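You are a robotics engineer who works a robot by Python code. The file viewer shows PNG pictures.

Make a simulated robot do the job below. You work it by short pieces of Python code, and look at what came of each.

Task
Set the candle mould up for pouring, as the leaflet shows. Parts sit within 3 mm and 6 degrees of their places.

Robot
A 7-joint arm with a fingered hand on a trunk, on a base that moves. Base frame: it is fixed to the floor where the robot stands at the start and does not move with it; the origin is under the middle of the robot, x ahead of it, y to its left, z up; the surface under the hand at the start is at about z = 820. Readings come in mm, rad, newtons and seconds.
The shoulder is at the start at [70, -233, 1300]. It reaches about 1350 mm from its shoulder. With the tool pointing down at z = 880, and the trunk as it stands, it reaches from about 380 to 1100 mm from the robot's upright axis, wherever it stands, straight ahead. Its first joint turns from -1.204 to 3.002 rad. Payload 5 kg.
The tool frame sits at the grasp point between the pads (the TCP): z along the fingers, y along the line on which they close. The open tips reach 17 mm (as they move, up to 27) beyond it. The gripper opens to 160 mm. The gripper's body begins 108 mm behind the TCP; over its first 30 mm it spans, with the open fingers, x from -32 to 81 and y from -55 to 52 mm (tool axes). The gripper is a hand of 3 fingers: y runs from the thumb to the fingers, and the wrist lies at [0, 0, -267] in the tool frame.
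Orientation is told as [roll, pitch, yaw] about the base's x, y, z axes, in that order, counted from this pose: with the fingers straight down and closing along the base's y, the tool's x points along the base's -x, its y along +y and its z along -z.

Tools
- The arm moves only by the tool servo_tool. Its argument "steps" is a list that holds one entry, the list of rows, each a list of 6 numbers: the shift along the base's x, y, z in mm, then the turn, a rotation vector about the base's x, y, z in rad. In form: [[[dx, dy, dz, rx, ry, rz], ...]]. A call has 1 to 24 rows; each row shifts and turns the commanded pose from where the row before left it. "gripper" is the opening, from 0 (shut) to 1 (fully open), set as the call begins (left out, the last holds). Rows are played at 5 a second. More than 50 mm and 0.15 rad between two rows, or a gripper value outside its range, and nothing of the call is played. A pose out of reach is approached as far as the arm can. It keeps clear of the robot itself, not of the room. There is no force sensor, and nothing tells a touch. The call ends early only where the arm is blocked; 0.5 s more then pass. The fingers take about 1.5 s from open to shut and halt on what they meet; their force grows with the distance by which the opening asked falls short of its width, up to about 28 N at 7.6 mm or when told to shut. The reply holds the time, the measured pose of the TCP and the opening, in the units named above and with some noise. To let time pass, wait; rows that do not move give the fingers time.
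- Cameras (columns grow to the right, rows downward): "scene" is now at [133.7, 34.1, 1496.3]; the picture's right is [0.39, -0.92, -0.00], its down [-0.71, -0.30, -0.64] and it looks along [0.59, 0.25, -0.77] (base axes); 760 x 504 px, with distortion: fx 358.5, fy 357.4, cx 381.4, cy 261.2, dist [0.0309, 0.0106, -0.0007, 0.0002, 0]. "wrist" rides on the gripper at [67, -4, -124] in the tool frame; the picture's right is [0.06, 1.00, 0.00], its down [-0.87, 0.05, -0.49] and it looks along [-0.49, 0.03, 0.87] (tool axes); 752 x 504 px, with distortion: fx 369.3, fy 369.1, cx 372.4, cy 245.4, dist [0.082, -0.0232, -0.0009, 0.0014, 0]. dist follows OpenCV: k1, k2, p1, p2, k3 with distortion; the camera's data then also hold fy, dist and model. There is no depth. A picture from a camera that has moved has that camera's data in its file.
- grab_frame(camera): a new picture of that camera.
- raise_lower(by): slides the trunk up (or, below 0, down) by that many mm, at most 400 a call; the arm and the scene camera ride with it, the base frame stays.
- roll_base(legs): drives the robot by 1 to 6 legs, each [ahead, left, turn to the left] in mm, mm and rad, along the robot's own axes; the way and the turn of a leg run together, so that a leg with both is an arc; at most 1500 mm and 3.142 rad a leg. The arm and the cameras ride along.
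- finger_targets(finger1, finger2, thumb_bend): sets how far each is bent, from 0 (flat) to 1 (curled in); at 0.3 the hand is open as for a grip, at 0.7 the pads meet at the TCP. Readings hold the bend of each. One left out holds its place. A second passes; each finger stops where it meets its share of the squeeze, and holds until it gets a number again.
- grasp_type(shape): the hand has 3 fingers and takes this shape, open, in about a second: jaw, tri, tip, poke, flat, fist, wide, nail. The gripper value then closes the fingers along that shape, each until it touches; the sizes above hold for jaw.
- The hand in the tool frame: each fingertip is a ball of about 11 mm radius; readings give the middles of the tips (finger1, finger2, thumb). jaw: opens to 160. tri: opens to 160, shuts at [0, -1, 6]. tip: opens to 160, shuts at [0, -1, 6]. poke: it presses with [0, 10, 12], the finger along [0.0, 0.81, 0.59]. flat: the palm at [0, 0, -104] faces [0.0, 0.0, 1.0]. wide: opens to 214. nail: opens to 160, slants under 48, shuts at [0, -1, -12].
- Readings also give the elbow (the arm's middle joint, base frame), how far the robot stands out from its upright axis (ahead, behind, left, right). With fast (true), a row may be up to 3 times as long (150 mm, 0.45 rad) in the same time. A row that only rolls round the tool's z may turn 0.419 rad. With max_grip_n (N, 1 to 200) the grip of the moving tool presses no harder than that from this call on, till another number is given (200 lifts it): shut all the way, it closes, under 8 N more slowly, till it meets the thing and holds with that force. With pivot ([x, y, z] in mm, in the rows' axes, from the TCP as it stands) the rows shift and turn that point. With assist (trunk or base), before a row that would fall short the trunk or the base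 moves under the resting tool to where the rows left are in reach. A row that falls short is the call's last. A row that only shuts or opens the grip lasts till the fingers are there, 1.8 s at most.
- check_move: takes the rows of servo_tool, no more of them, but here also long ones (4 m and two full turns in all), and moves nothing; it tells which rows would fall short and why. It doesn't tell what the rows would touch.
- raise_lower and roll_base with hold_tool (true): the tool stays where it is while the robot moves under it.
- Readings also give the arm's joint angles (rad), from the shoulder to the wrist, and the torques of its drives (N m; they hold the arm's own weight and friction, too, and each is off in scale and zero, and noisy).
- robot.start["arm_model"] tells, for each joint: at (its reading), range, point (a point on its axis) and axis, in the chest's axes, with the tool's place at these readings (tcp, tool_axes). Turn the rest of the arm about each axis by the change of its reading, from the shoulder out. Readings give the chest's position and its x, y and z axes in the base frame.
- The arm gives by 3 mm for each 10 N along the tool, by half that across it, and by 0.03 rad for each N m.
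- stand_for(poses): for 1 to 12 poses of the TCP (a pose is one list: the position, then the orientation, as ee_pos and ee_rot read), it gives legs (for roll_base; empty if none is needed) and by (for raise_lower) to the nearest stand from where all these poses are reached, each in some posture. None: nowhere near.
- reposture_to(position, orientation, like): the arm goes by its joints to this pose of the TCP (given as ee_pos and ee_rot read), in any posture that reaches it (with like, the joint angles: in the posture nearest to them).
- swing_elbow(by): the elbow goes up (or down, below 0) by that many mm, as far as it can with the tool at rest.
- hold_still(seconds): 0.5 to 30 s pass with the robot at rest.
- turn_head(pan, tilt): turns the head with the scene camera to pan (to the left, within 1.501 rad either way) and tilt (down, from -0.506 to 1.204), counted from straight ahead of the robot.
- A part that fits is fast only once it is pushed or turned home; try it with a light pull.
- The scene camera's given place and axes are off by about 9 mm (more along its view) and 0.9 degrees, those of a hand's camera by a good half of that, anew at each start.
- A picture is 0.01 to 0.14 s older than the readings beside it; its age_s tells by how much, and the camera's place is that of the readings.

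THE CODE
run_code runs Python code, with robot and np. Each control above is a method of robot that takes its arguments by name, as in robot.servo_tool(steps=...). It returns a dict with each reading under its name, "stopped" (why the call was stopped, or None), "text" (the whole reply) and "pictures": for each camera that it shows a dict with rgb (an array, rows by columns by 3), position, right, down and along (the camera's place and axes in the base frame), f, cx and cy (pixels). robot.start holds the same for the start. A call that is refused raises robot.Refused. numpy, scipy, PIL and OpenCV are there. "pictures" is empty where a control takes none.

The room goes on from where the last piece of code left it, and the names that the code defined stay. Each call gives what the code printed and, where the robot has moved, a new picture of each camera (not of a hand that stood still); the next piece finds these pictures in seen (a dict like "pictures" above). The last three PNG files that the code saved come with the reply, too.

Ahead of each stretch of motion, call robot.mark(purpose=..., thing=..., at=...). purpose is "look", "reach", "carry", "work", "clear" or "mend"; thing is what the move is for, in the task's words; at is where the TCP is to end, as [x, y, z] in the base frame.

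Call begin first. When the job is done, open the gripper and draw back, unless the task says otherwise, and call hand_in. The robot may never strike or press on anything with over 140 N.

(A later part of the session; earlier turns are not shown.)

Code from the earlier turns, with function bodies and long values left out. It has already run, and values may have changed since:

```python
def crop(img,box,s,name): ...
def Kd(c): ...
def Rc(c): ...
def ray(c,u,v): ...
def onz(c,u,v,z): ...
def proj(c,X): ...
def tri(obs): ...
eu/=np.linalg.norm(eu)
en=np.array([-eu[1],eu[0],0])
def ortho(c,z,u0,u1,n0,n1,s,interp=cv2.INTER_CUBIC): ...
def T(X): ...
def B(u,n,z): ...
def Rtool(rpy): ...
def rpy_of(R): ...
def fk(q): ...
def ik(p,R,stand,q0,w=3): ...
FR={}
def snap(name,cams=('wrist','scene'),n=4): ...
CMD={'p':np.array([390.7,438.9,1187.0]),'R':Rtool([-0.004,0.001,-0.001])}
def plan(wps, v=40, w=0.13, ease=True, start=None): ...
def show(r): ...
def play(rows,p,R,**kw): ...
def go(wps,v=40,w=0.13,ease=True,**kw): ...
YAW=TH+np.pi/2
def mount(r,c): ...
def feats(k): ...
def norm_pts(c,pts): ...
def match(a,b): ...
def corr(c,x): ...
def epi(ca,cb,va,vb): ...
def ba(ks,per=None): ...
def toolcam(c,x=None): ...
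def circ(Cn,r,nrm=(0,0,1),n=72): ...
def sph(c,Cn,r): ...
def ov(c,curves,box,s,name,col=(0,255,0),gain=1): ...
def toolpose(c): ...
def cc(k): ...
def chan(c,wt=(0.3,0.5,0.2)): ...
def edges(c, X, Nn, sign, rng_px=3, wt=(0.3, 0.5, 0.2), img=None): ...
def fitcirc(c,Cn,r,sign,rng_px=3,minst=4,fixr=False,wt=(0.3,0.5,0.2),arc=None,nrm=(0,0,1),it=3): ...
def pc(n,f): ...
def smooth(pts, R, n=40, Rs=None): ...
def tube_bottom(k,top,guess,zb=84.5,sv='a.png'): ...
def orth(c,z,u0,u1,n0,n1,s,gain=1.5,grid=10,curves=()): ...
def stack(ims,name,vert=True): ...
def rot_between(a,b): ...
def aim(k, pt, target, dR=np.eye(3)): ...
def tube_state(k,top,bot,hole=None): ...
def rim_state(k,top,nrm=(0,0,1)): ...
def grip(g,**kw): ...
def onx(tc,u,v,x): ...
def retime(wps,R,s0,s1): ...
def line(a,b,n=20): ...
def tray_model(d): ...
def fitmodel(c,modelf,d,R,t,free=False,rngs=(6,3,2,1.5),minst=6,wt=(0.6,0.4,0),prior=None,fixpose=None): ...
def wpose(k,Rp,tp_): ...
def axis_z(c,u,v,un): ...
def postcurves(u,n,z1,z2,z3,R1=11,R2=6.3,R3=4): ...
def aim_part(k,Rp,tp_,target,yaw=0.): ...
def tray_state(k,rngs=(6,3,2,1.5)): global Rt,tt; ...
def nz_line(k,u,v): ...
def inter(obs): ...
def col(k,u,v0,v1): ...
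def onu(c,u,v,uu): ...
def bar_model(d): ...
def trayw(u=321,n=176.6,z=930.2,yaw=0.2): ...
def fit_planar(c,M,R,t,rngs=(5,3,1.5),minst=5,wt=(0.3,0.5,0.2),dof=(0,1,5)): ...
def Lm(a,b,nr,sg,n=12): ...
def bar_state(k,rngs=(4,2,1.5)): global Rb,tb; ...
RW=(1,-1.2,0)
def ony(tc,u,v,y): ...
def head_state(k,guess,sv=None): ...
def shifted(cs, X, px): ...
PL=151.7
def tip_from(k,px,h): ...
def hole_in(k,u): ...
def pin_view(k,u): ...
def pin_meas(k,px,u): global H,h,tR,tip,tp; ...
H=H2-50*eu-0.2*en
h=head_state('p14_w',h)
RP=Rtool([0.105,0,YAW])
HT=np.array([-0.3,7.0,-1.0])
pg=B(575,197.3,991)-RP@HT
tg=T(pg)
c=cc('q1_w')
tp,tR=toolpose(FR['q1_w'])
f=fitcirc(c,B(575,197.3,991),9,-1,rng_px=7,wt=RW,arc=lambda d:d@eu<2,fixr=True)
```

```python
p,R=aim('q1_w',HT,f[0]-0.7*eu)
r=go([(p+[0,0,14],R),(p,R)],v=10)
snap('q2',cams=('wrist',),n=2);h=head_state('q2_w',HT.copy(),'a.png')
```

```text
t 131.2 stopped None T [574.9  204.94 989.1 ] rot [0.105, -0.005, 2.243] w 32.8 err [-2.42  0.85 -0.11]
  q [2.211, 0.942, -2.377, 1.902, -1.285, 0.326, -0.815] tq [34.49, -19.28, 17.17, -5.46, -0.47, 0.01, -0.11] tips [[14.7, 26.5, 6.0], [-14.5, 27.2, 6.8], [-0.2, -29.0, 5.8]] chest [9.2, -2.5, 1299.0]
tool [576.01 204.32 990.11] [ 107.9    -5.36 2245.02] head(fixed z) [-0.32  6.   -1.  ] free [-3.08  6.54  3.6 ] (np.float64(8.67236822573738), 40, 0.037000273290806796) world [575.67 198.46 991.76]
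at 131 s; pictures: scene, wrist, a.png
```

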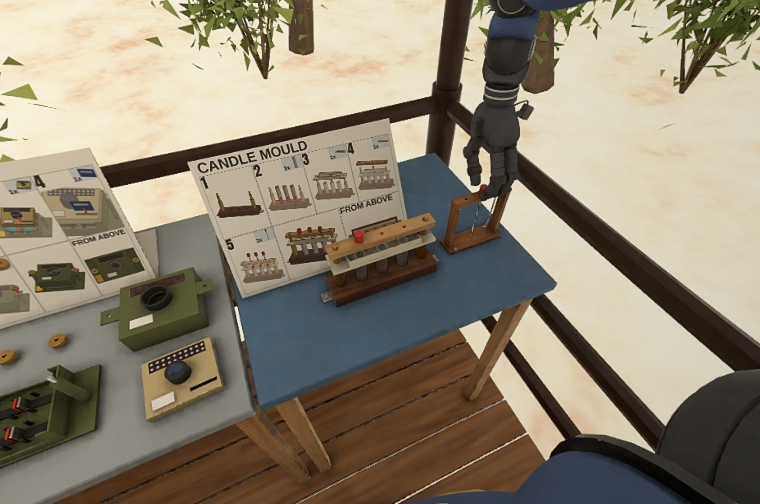

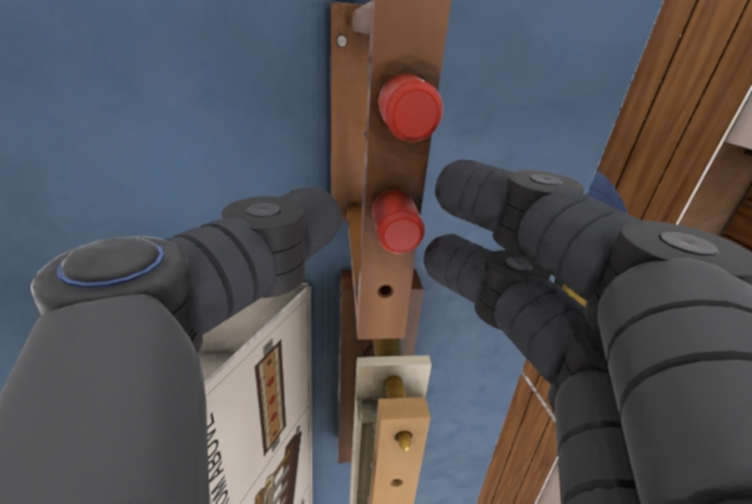

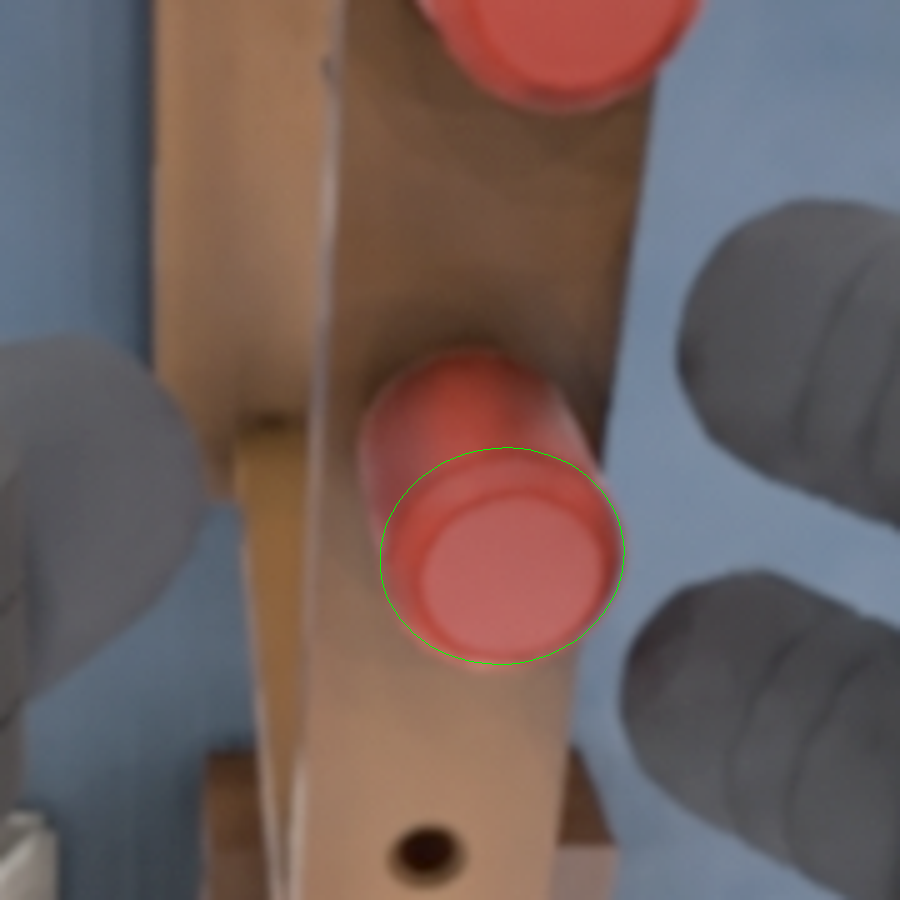

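```python
grip(0.0,max_grip_n=6)
r=robot.hold_still(seconds=0.5);show(r)
snap('q3',n=2);h=head_state('q3_w',h,'a.png')
crop(FR['q3_s']['rgb'],(435,170,525,260),10,'c.png')
```

```text
t 132.7 stopped None T [574.81 205.14 989.  ] rot [0.105, -0.005, 2.243] w 5.0 err [-2.32  1.05 -0.21]
  q [2.211, 0.942, -2.377, 1.901, -1.283, 0.326, -0.815] tq [35.38, -19.37, 18.69, -6.17, -0.52, -0.12, -0.09] tips [[15.2, 13.8, 6.3], [-14.3, 11.8, 6.7], [-0.3, -14.3, 4.8]] chest [9.1, -2.4, 1299.0]
t 133.2 stopped None T [574.73 205.2  989.1 ] rot [0.105, -0.005, 2.243] w 6.1 err [-2.32  1.15 -0.11]
  q [2.211, 0.942, -2.377, 1.901, -1.283, 0.326, -0.815] tq [35.32, -18.75, 17.02, -5.65, -0.4, 0.0, -0.07] tips [[15.2, 13.8, 6.3], [-14.9, 11.6, 6.0], [0.9, -14.4, 5.4]] chest [9.1, -2.4, 1299.0]
tool [575.8  204.53 990.1 ] [ 107.5    -5.22 2245.38] head(fixed z) [ 0.35  5.47 -1.  ] free [-2.54  5.98  3.87] (np.float64(8.65361276899156), 40, 0.08483491065711135) world [576.14 199.2  991.68]
at 133 s; pictures: scene, wrist, a.png, c.png
```

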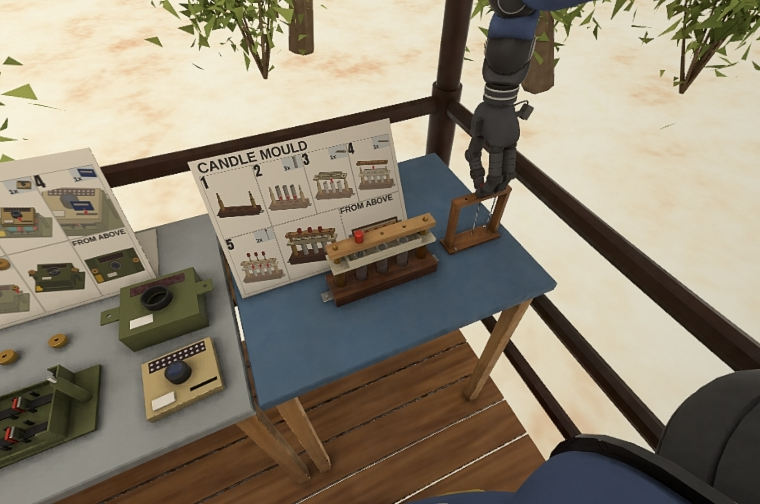

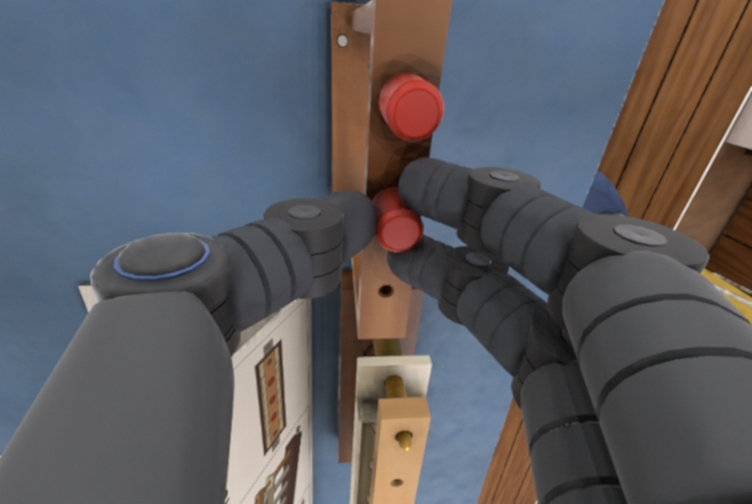

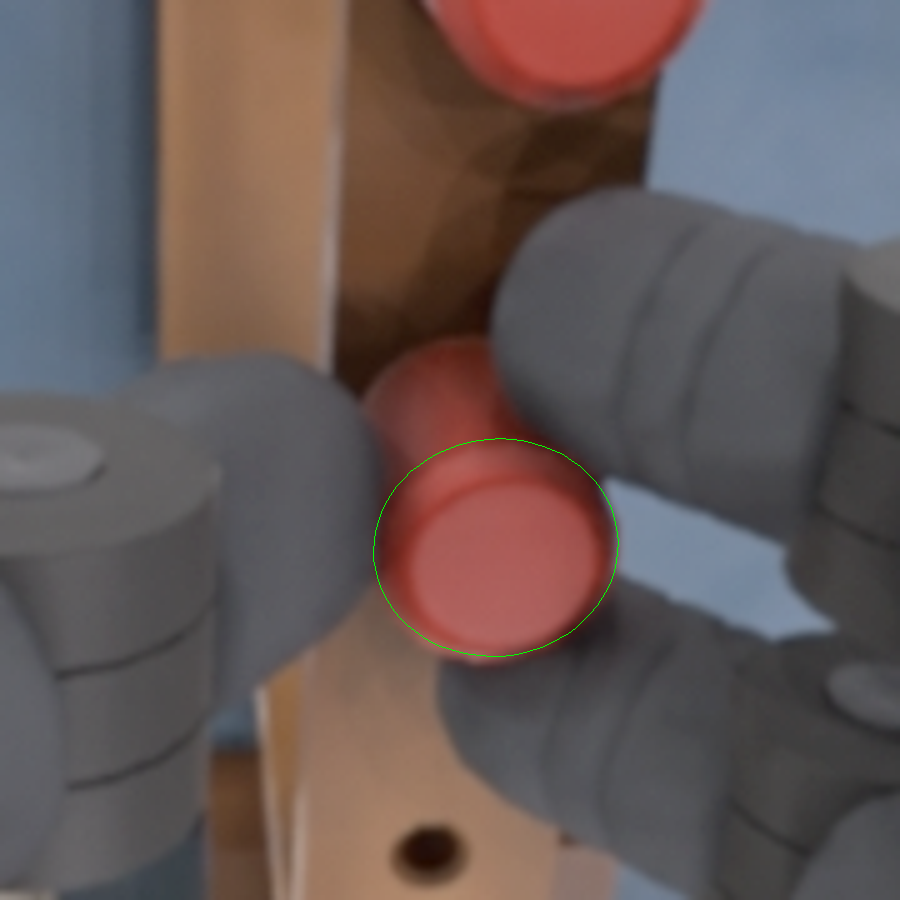

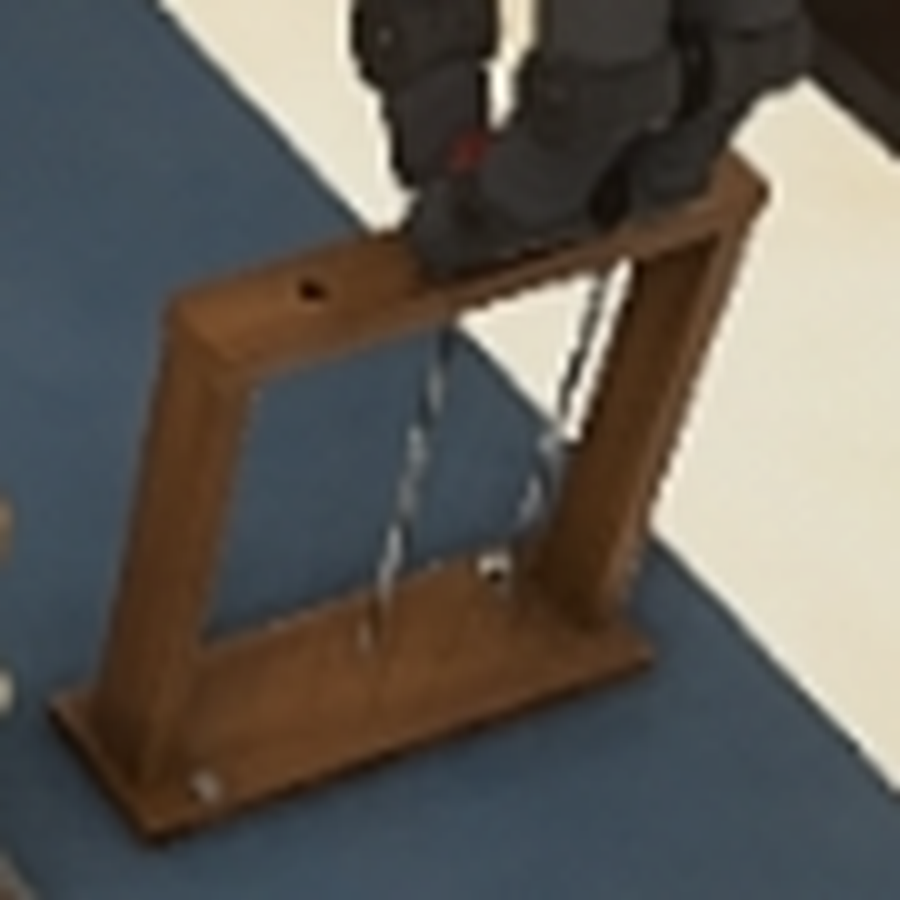

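```python
tp,tR=toolpose(FR['q3_w']);tip=h+tR.T@np.array([0,0,-PL])
robot.mark(purpose="carry",thing="wick pin",at=B(321,184,991).tolist())
t0=T(CMD['p']);t1=T(B(321,177,983)-RP@tip)+[0,1,0];print(t1)
def up_over(t0,t1,R,ztop=1150):
    w=[(B(t0[0],t0[1],z),R) for z in np.arange(t0[2]+14,1128,14)]
    rows,p,R_=plan(w,v=18,ease=False)
    old=dict(CMD);CMD['p'],CMD['R']=p,R_
    wps=smooth([(t0[0],t0[1],ztop+3),(t1[0]+15,t1[1],ztop+3),tuple(t1)],R)
    rows2,p,R_=plan(wps,v=30);CMD.update(old)
    rows=plan([(B(t0[0],t0[1],T(wps[0][0])[2]-1e-3),R)],v=20)[0][:-1]
    zs=t0[2]+sum(r_[2] for r_ in rows)
    rows2,p,R_=plan(wps,v=30,start=(B(t0[0],t0[1],zs),R))
    return play(rows+rows2,p,R_)
r=up_over(t0,t1,RP)
r=robot.hold_still(seconds=0.5)
snap('q4',n=3);pin_view('q4_w',321)
```

```text
[ 319.86  182.96 1133.13]
t 137.3 stopped None T [ 320.86  182.54 1133.2 ] rot [0.108, 0.001, 2.244] w 6.3 err [ 0.3  -1.05  0.07]
  q [2.316, 0.639, -2.14, 2.082, -1.253, 0.56, -0.314] tq [35.51, -11.72, 16.41, -9.97, -0.17, 0.31, -0.08] tips [[15.2, 13.8, 6.3], [-14.9, 11.6, 6.0], [0.1, -14.2, 3.8]] chest [6.3, -1.7, 1299.3]
tip pred [320.43 176.32 983.1 ]
at 138 s; pictures: scene, wrist, a.png, c.png
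```

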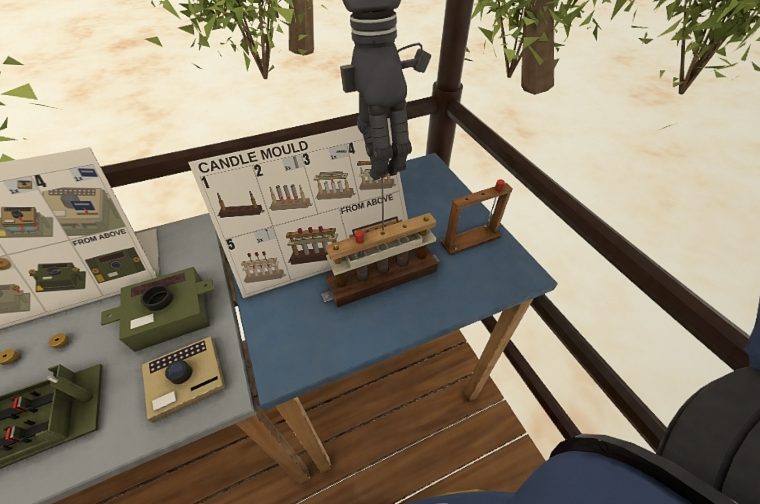

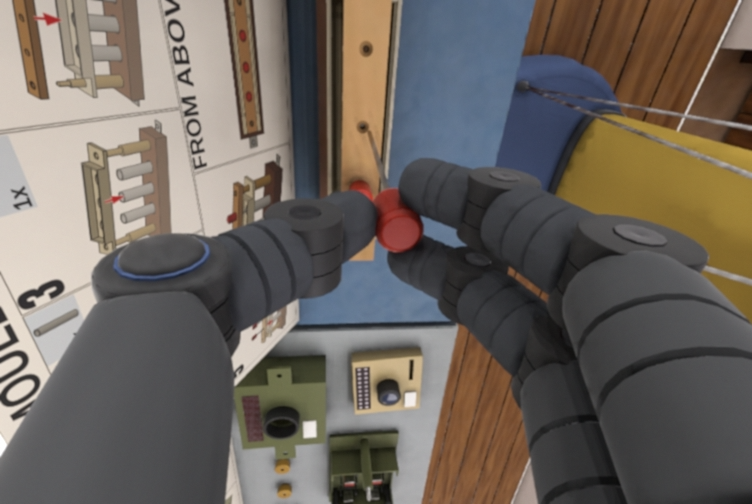

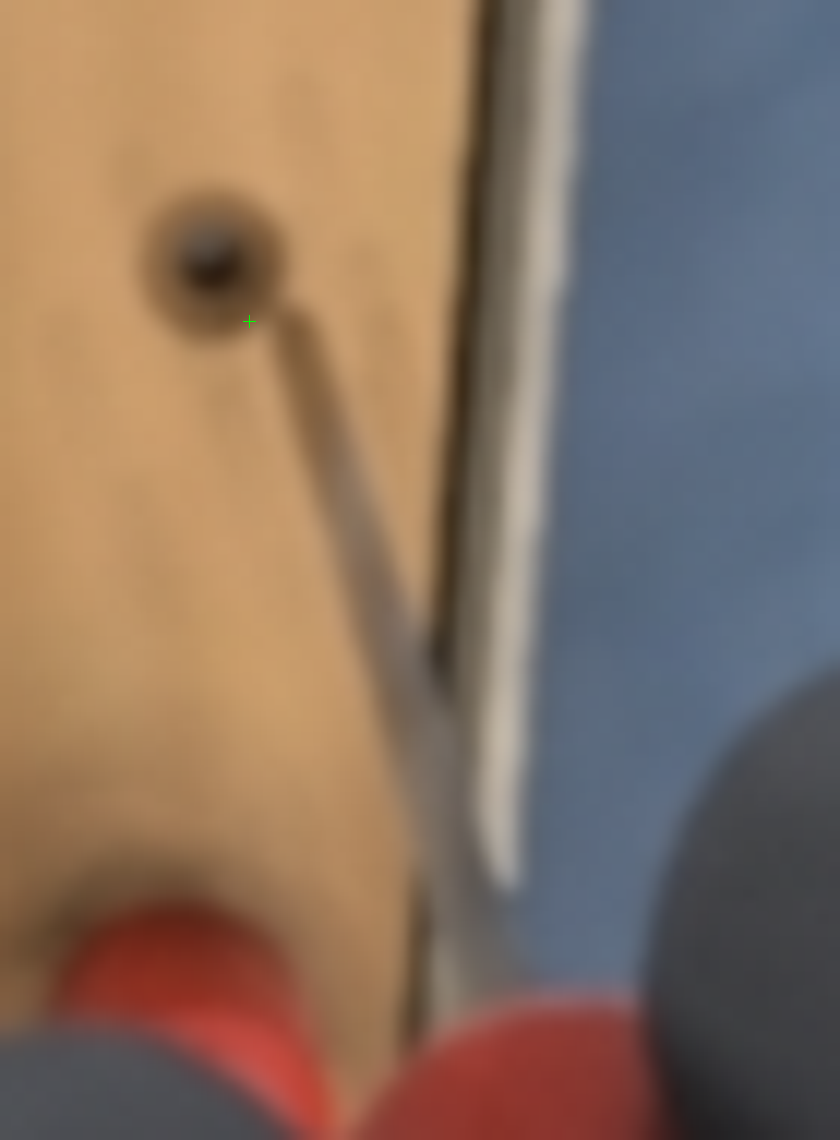

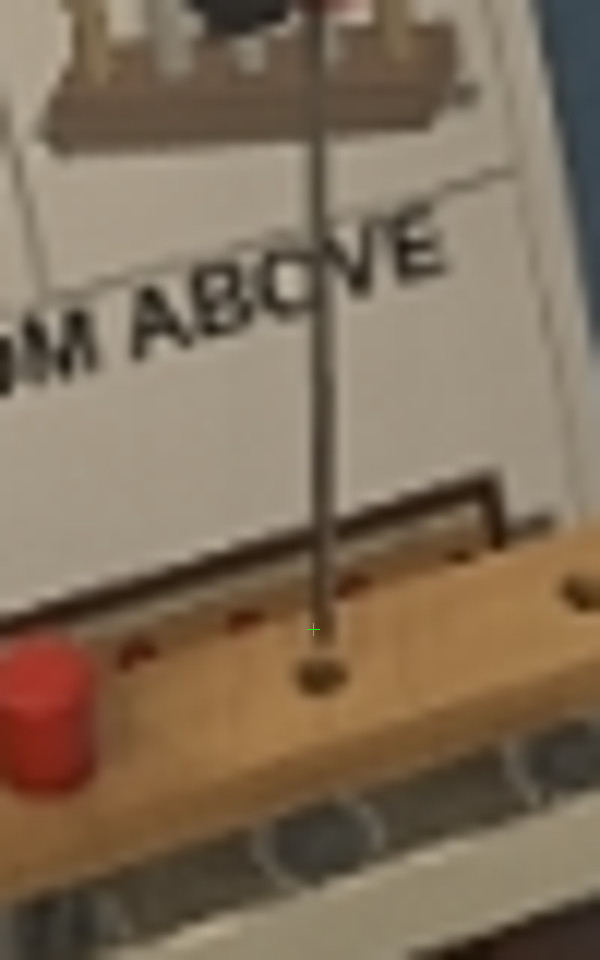

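```python
pin_meas('q4_w',(345+291/12-.5,105+320/12-.5),321)
dR=rot_between(tR@(tip-h),[0,0,-1])
p,R=aim('q4_w',tip,H+[0,0,5],dR)
r=go([(p,R)],v=4,w=0.03)
snap('q5',n=3);pin_view('q5_w',321);hole_in('q5_w',371)
```

```text
tool [ 319.31  182.06 1133.2 ] [ 110.19   -0.04 2246.06] head(fixed z) [ 0.21  5.5  -1.  ] free [-2.72  5.99  3.91] (np.float64(8.650644869430677), 40, 0.07099132413755704) world [ 319.5  176.7 1134.8]
hole [320.82 177.57 970.5 ] r 4.50 n 73 res 0.07
tip [  1.34  -8.33 150.06] [320.62 173.84 983.13] off [-0.2  -3.73 12.63] axis [ 1.12 -2.86]
t 138.9 stopped None T [ 321.26  183.5  1125.4 ] rot [0.091, -0.01, 2.244] w 6.3 err [-0.21 -0.3  -0.24]
  q [2.307, 0.654, -2.14, 2.096, -1.239, 0.532, -0.305] tq [35.88, -10.76, 16.56, -8.34, -0.24, -0.07, 0.02] tips [[15.2, 13.8, 6.3], [-14.9, 11.6, 6.0], [0.1, -14.2, 3.8]] chest [6.2, -1.5, 1299.3]
tip pred [319.29 176.24 976.99]
hole [371.  175.8 970.5] r 4.50 n 36 res 0.34
at 139 s; pictures: scene, wrist, a.png, c.png
```

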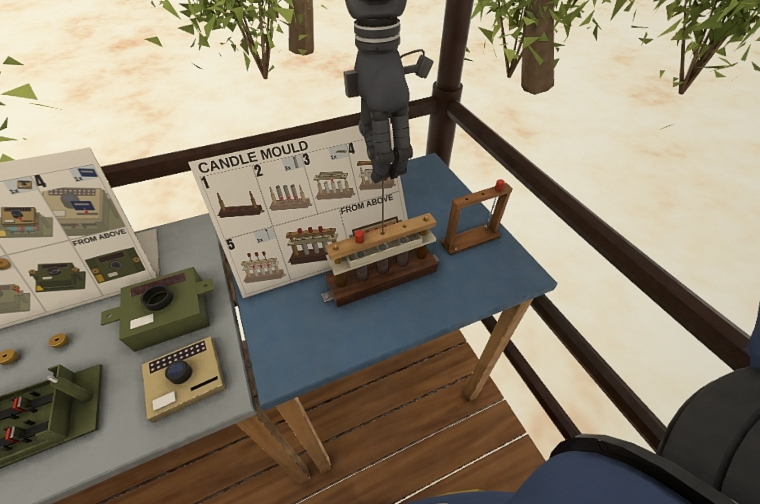

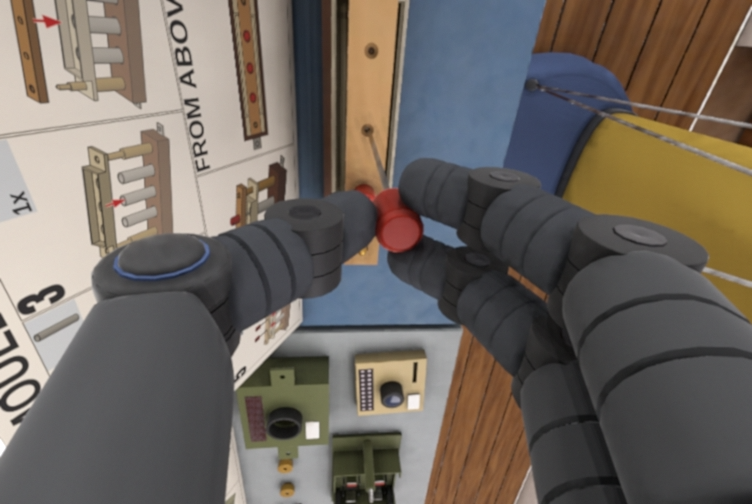

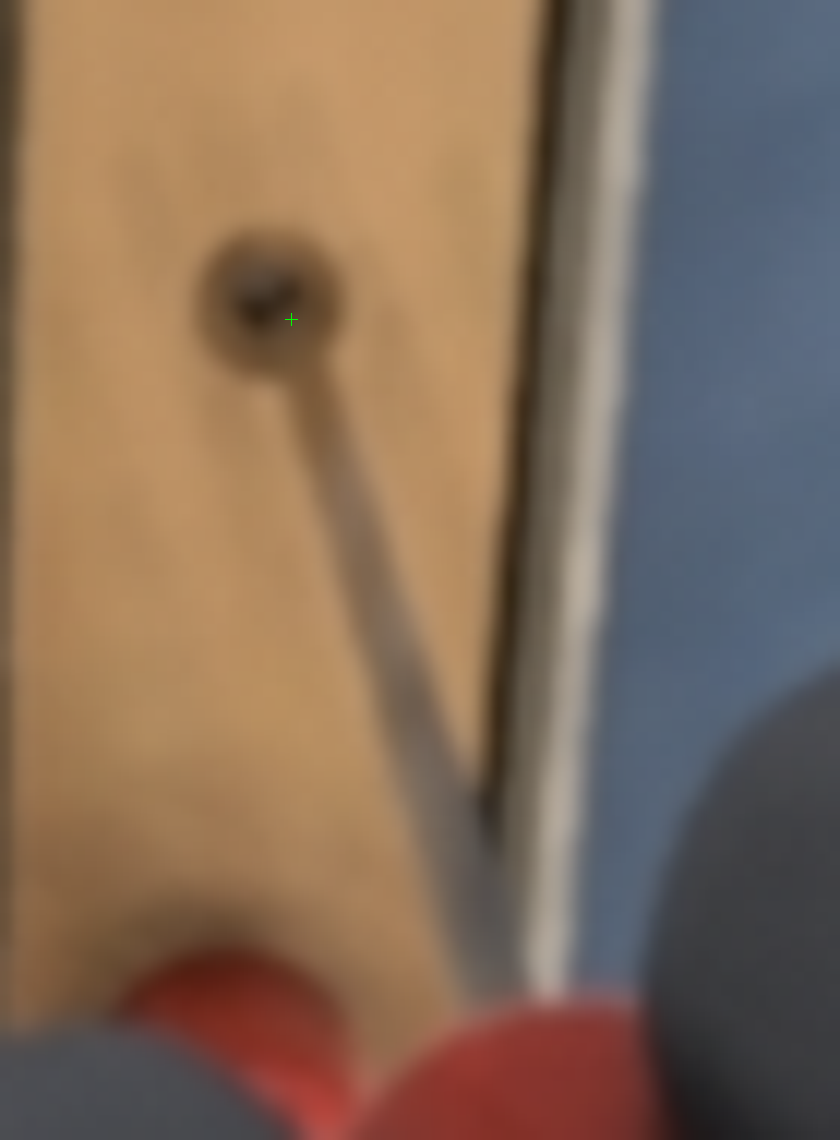

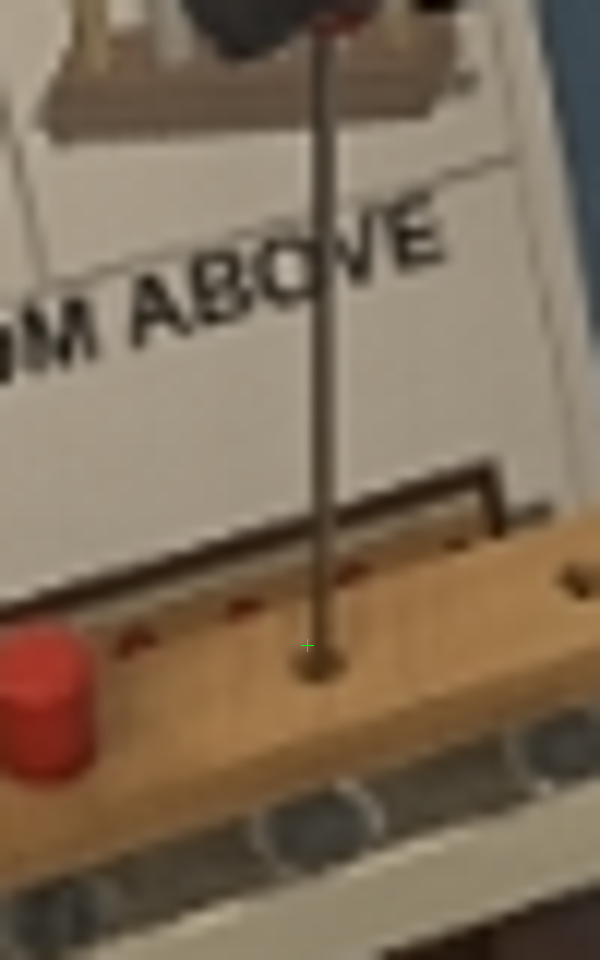

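```python
def feed(pre,u,shift):
    global h
    p1=CMD['p']+shift+[0,0,-4]
    r=go([(p1,CMD['R']),(p1+[0,0,-20],CMD['R'])],v=4.5)
    snap(pre+'a',cams=('wrist',),n=2);h2=head_state(pre+'a_w',h)
    if np.linalg.norm(h2-h)>0.8: print('head moved');return False
    h=h2;tp,tR=toolpose(FR[pre+'a_w']);hw_=tp+tR@h
    r=go([(CMD['p']+[0,0,1012-hw_[2]],CMD['R'])],v=12)
    snap(pre+'b',n=2);h=head_state(pre+'b_w',h,'a.png')
    crop(FR[pre+'b_s']['rgb'],(325,190,445,300),8,'c.png')
    return True
feed('q6',321,0.5*en);hole_in('q6b_w',371)
```

```text
t 140.6 stopped None T [ 319.32  184.93 1101.8 ] rot [0.091, -0.008, 2.244] w 6.3 err [-0.7   1.79  0.16]
  q [2.271, 0.654, -2.143, 2.103, -1.223, 0.492, -0.297] tq [35.68, -10.92, 17.75, -7.82, -0.29, 0.01, -0.02] tips [[15.2, 13.8, 6.3], [-14.9, 11.6, 6.0], [0.1, -14.2, 3.8]] chest [6.3, -1.4, 1299.3]
tool [ 319.89  184.11 1101.77] [  94.06   -8.04 2245.53] head(fixed z) [ 0.21  5.58 -1.  ] free [-2.8   6.07  3.98] (np.float64(8.645821722067526), 40, 0.049796818574345814) world [ 320.09  178.65 1103.28]
t 142.9 stopped None T [ 320.81  185.66 1009.1 ] rot [0.092, -0.008, 2.244] w 6.6 err [ 0.8   1.09 -1.25]
  q [2.149, 0.648, -2.19, 2.114, -1.152, 0.349, -0.276] tq [39.63, -8.05, 16.2, -5.79, 0.12, -0.16, 0.0] tips [[15.2, 13.8, 6.3], [-14.9, 11.6, 6.0], [-0.1, -14.2, 5.0]] chest [6.5, -1.3, 1299.0]
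tool [ 320.72  184.88 1010.25] [  95.45   -7.41 2245.46] head(fixed z) [ 0.2   5.27 -1.  ] free [-2.92  5.76  4.24] (np.float64(8.628152708912737), 40, 0.11515357617657429) world [ 320.91  179.74 1011.74]
hole [370.98 177.92 970.5 ] r 4.50 n 73 res 0.07
at 143 s; pictures: scene, wrist, a.png, c.png
```

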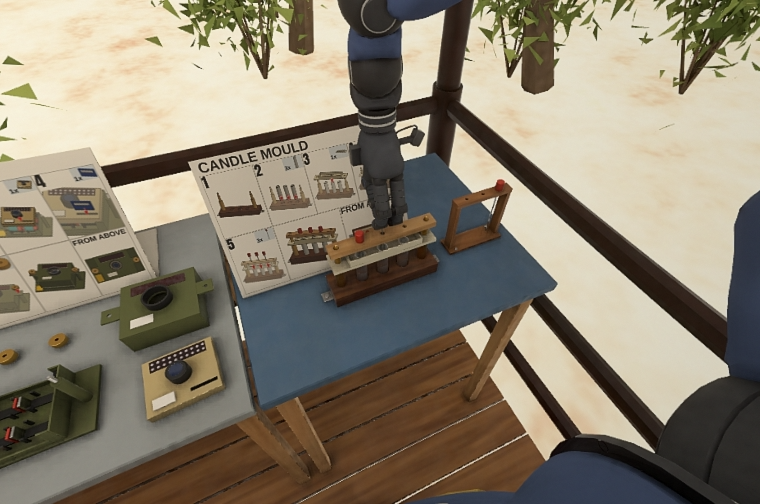

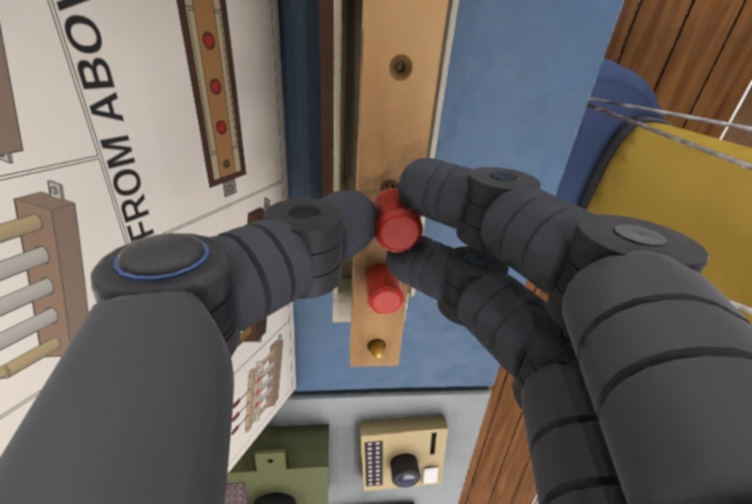

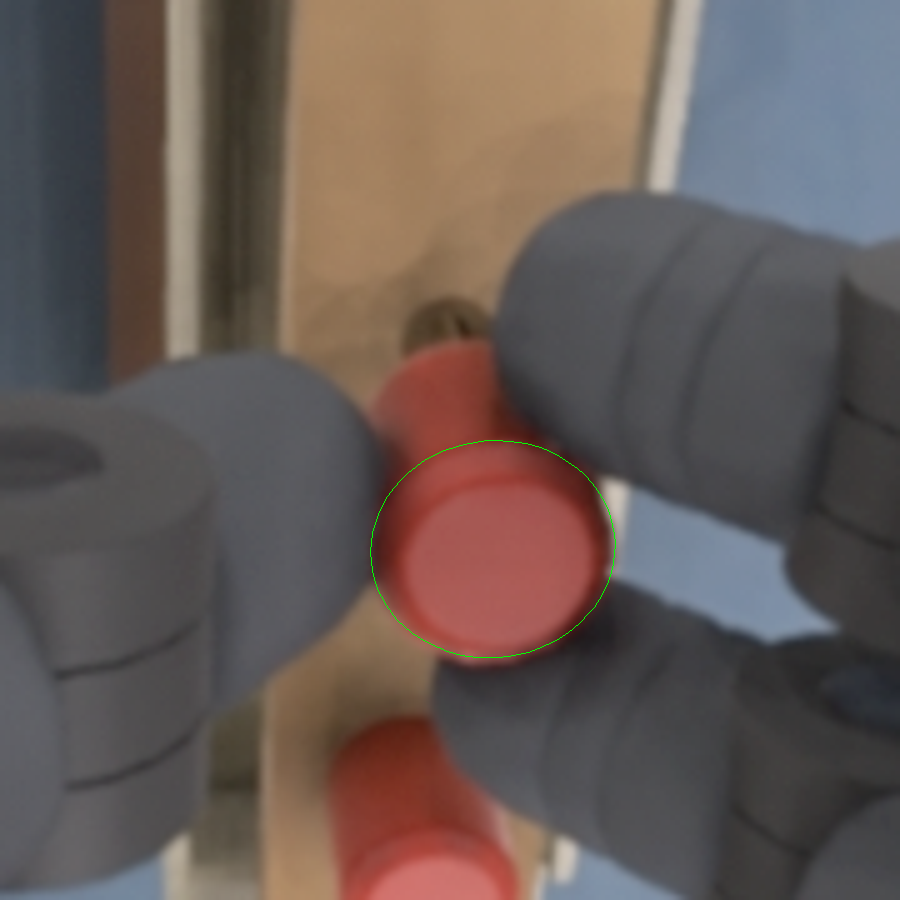

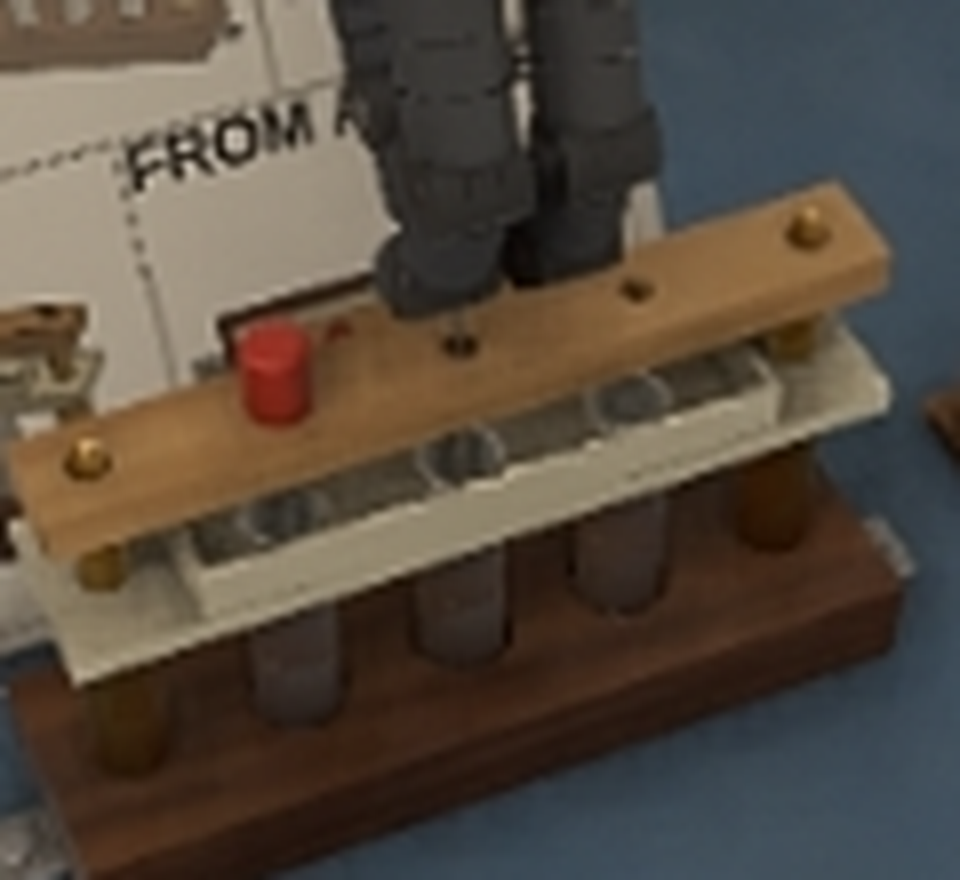

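```python
p1=CMD['p']-1.8*en+[0,0,-3]
r=go([(p1,CMD['R']),(p1+[0,0,-17],CMD['R'])],v=4.5)
snap('q7',cams=('wrist',),n=2);h=head_state('q7_w',h);hole_in('q7_w',371)
robot.mark(purpose="clear",thing="wick pin",at=(CMD['p']+[0,0,50]).tolist())
grip(0.21)
snap('q8',n=3)
c=cc('q8_w');H=hole_in('q8_w',371)
f=fitcirc(c,H-50*eu+[0,0,20.5],9,-1,rng_px=6,wt=RW,arc=lambda d:d@eu<1);pc('head',f)
ov(c,[circ(H-k*eu+[0,0,z],9) for k in (50,100) for z in (0,20.5)],(310,150,490,360),5,'a.png');
```

```text
t 144.5 stopped None T [320.29 183.26 990.1 ] rot [0.092, -0.008, 2.244] w 6.6 err [-0.    1.12 -0.25]
  q [2.128, 0.644, -2.208, 2.119, -1.129, 0.318, -0.269] tq [39.2, -8.31, 16.37, -5.77, -0.23, -0.04, 0.01] tips [[15.2, 13.8, 6.3], [-14.9, 11.6, 6.0], [-0.1, -14.2, 5.0]] chest [6.9, -1.2, 1298.8]
tool [319.95 183.25 991.07] [  94.51   -9.39 2245.23] head(fixed z) [ 0.2   5.24 -1.  ] free [-2.25  5.67  3.12] (np.float64(8.704995409454721), 40, 0.08362169207323245) world [320.15 178.13 992.55]
hole [369.96 178.05 970.5 ] r 4.50 n 69 res 0.09
t 145.7 stopped None T [320.43 183.27 990.4 ] rot [0.091, -0.008, 2.244] w 33.7 err [0.1  1.02 0.05]
  q [2.128, 0.644, -2.208, 2.119, -1.129, 0.318, -0.269] tq [39.24, -8.46, 17.47, -6.23, -0.07, 0.01, 0.2] tips [[15.6, 26.8, 5.8], [-15.0, 26.4, 6.2], [-0.3, -28.4, 6.0]] chest [6.9, -1.3, 1298.8]
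hole [371.25 176.49 970.5 ] r 4.50 n 31 res 0.29
head [320.92 178.11 991.  ] r 8.86 n 39 res 0.05
at 146 s; pictures: scene, wrist, a.png
```

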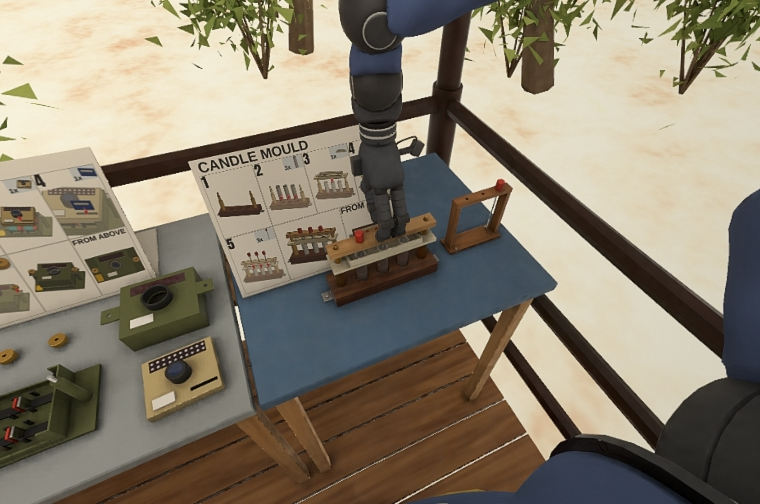

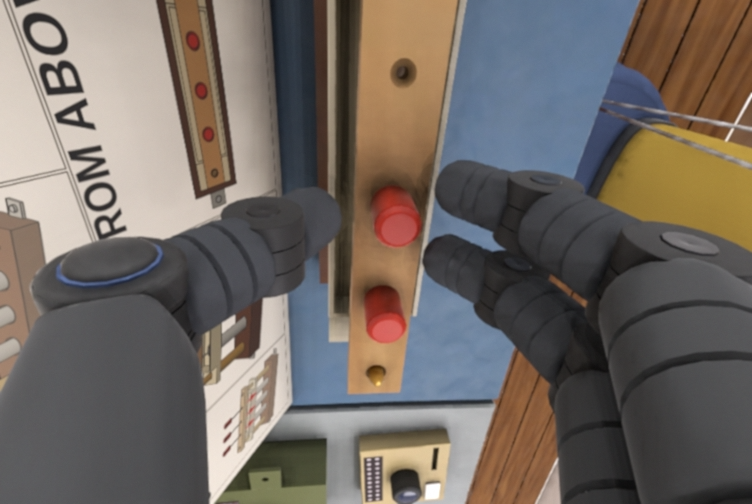

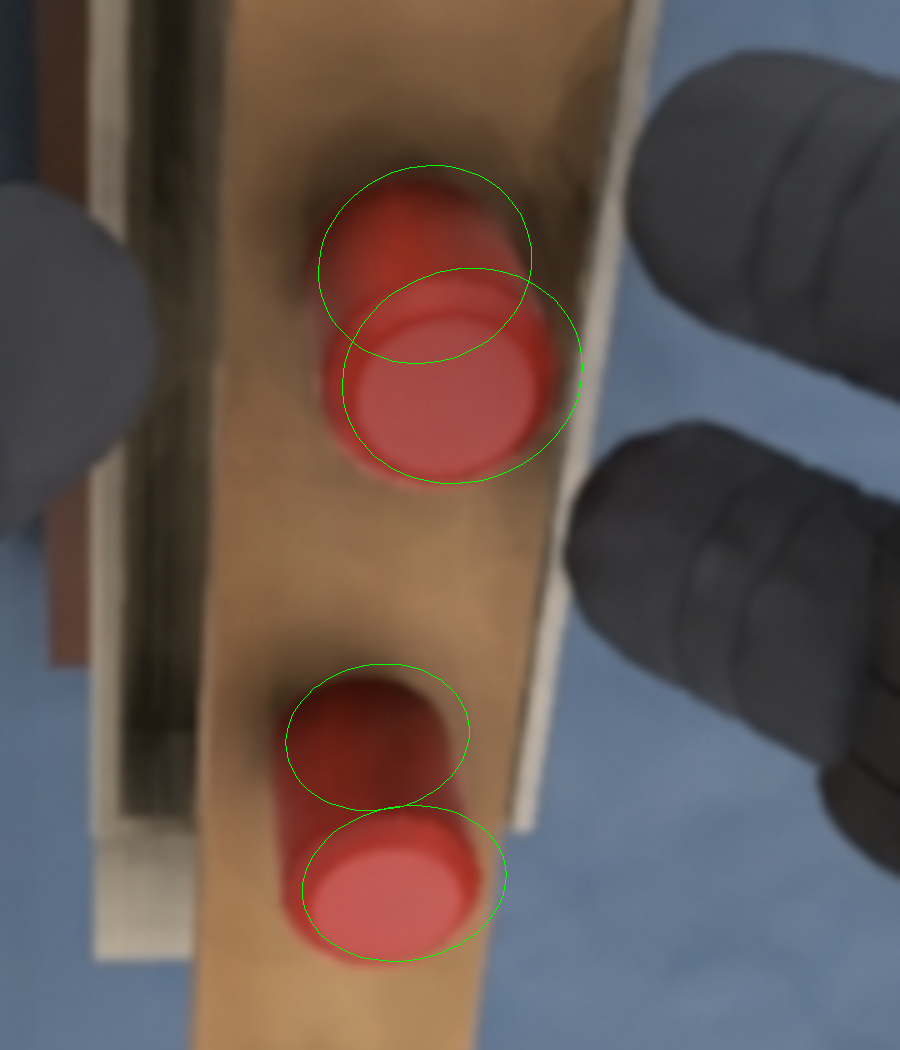

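```python
RP=Rtool([0.095,0,YAW])
HT=np.array([-0.1,6.0,-1.0])
pg=B(619.5,199,991)-RP@HT;tg=T(pg);print(tg)
robot.mark(purpose="reach",thing="wick pin",at=pg.tolist())
r=go(smooth([(320.5,183,1035),(380,188,1042),(tg[0],tg[1],1045),(tg[0],tg[1],1019)],RP),v=36)
snap('r1',cams=('wrist',),n=3)
c=cc('r1_w');tp,tR=toolpose(FR['r1_w']);print('tool',T(tp),rpy_of(tR)*1000)
f=fitcirc(c,B(618.5,198.5,991),9,-1,rng_px=7,wt=RW,arc=lambda d:d@eu<2,fixr=True);pc('head',f);print(tR.T@(f[0]-tp))
if f[3]<0.2 and f[2]>30:
    p,R=aim('r1_w',HT,f[0]-0.5*eu)
    r=go([(p+[0,0,14],R),(p,R)],v=10)
    snap('r2',cams=('wrist',),n=2);h=head_state('r2_w',HT.copy(),'a.png')
```

```text
[619.6  204.88 989.44]
t 148.4 stopped None T [ 616.25  203.32 1018.6 ] rot [0.101, -0.003, 2.245] w 33.9 err [-3.31  1.63 -0.4 ]
  q [2.304, 0.962, -2.452, 1.864, -1.304, 0.363, -0.901] tq [33.19, -22.05, 18.53, -6.1, -0.43, -0.18, -0.16] tips [[15.6, 26.8, 5.8], [-15.0, 26.4, 6.2], [-0.3, -28.4, 6.0]] chest [8.7, -2.3, 1299.4]
tool [ 616.96  203.3  1020.95] [ 101.99   -3.   2245.98]
head [616.18 198.63 991.  ] r 9.00 n 43 res 0.10
[-0.68  1.59 30.28]
t 150.0 stopped None T [617.64 206.96 987.6 ] rot [0.1, -0.001, 2.245] w 33.9 err [0.19 1.16 0.16]
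  q [2.22, 0.983, -2.396, 1.857, -1.306, 0.312, -0.901] tq [34.49, -20.87, 18.1, -5.93, -0.38, -0.12, -0.03] tips [[15.6, 26.8, 5.8], [-15.0, 26.4, 6.2], [-0.3, -28.4, 6.0]] chest [8.8, -2.4, 1299.0]
tool [617.46 206.79 986.75] [ 101.82   -0.02 2246.38] head(fixed z) [-0.87  6.99 -1.  ] free [-2.34  7.28  1.41] (np.float64(8.82491644593321), 39, 0.08975038713146688) world [616.57 199.94 988.46]
at 150 s; pictures: scene, wrist, a.png
```

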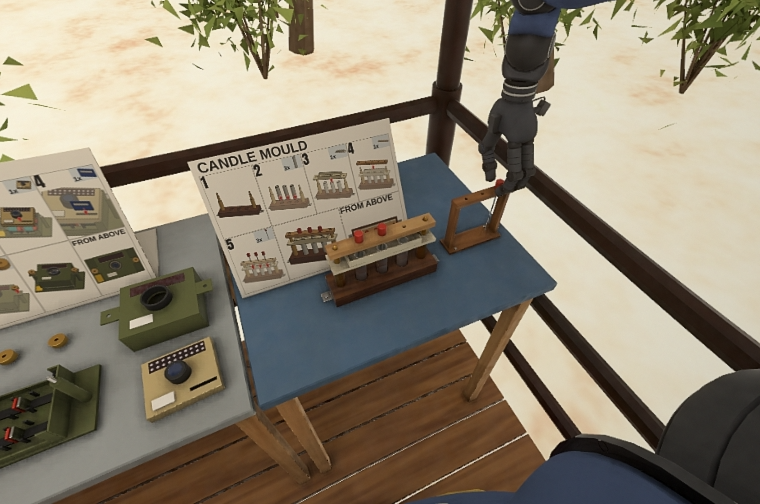

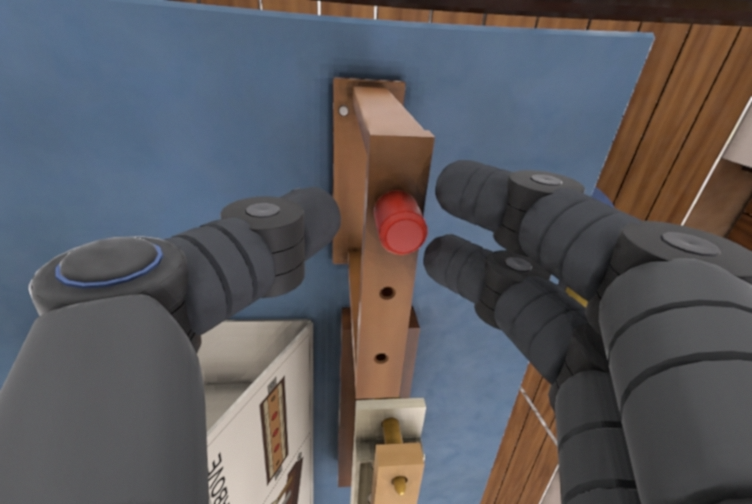

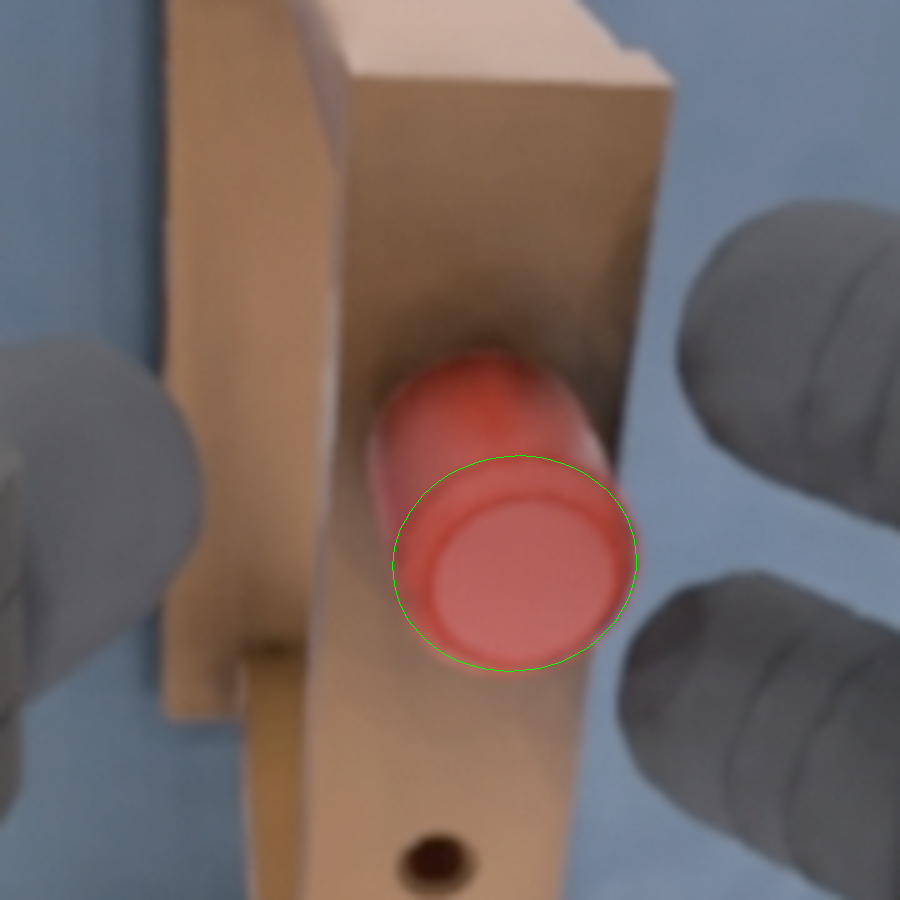

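```python
r=go([(CMD['p']+[0,0,2]-0.8*en,CMD['R'])])
grip(0.0,max_grip_n=6)
r=robot.hold_still(seconds=0.5);show(r)
snap('r3',n=2);h=head_state('r3_w',h,'a.png')
crop(FR['r3_s']['rgb'],(435,170,525,260),10,'c.png')
```

```text
t 150.5 stopped None T [618.81 206.02 988.6 ] rot [0.1, -0.001, 2.245] w 33.9 err [ 0.81  0.17 -0.84]
  q [2.224, 0.984, -2.396, 1.857, -1.309, 0.314, -0.902] tq [33.7, -20.01, 18.27, -4.78, -0.29, -0.13, 0.06] tips [[15.6, 26.8, 5.8], [-15.0, 26.4, 6.2], [-0.3, -28.4, 6.0]] chest [8.9, -2.5, 1299.0]
t 152.2 stopped None T [618.81 206.02 988.3 ] rot [0.101, -0.001, 2.245] w 7.2 err [ 0.81  0.17 -1.14]
  q [2.224, 0.984, -2.396, 1.857, -1.309, 0.314, -0.902] tq [34.74, -20.09, 19.34, -4.67, -0.39, 0.03, -0.07] tips [[14.8, 14.2, 5.4], [-14.8, 14.1, 6.1], [-1.0, -14.7, 4.7]] chest [9.0, -2.4, 1299.0]
t 152.7 stopped None T [618.81 206.02 988.4 ] rot [0.101, -0.001, 2.245] w 7.8 err [ 0.81  0.17 -1.04]
  q [2.224, 0.984, -2.396, 1.857, -1.309, 0.314, -0.902] tq [33.5, -18.97, 18.41, -6.6, -0.67, -0.02, -0.14] tips [[14.8, 14.2, 5.4], [-14.8, 14.1, 6.1], [0.1, -15.2, 4.0]] chest [8.9, -2.4, 1299.0]
tool [617.74 204.62 989.71] [ 102.35   -0.69 2246.46] head(fixed z) [-0.44  5.89 -1.  ] free [-3.01  6.31  3.27] (np.float64(8.694799177017474), 40, 0.08914849322581464) world [617.29 198.87 991.3 ]
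at 153 s; pictures: scene, wrist, a.png, c.png
```

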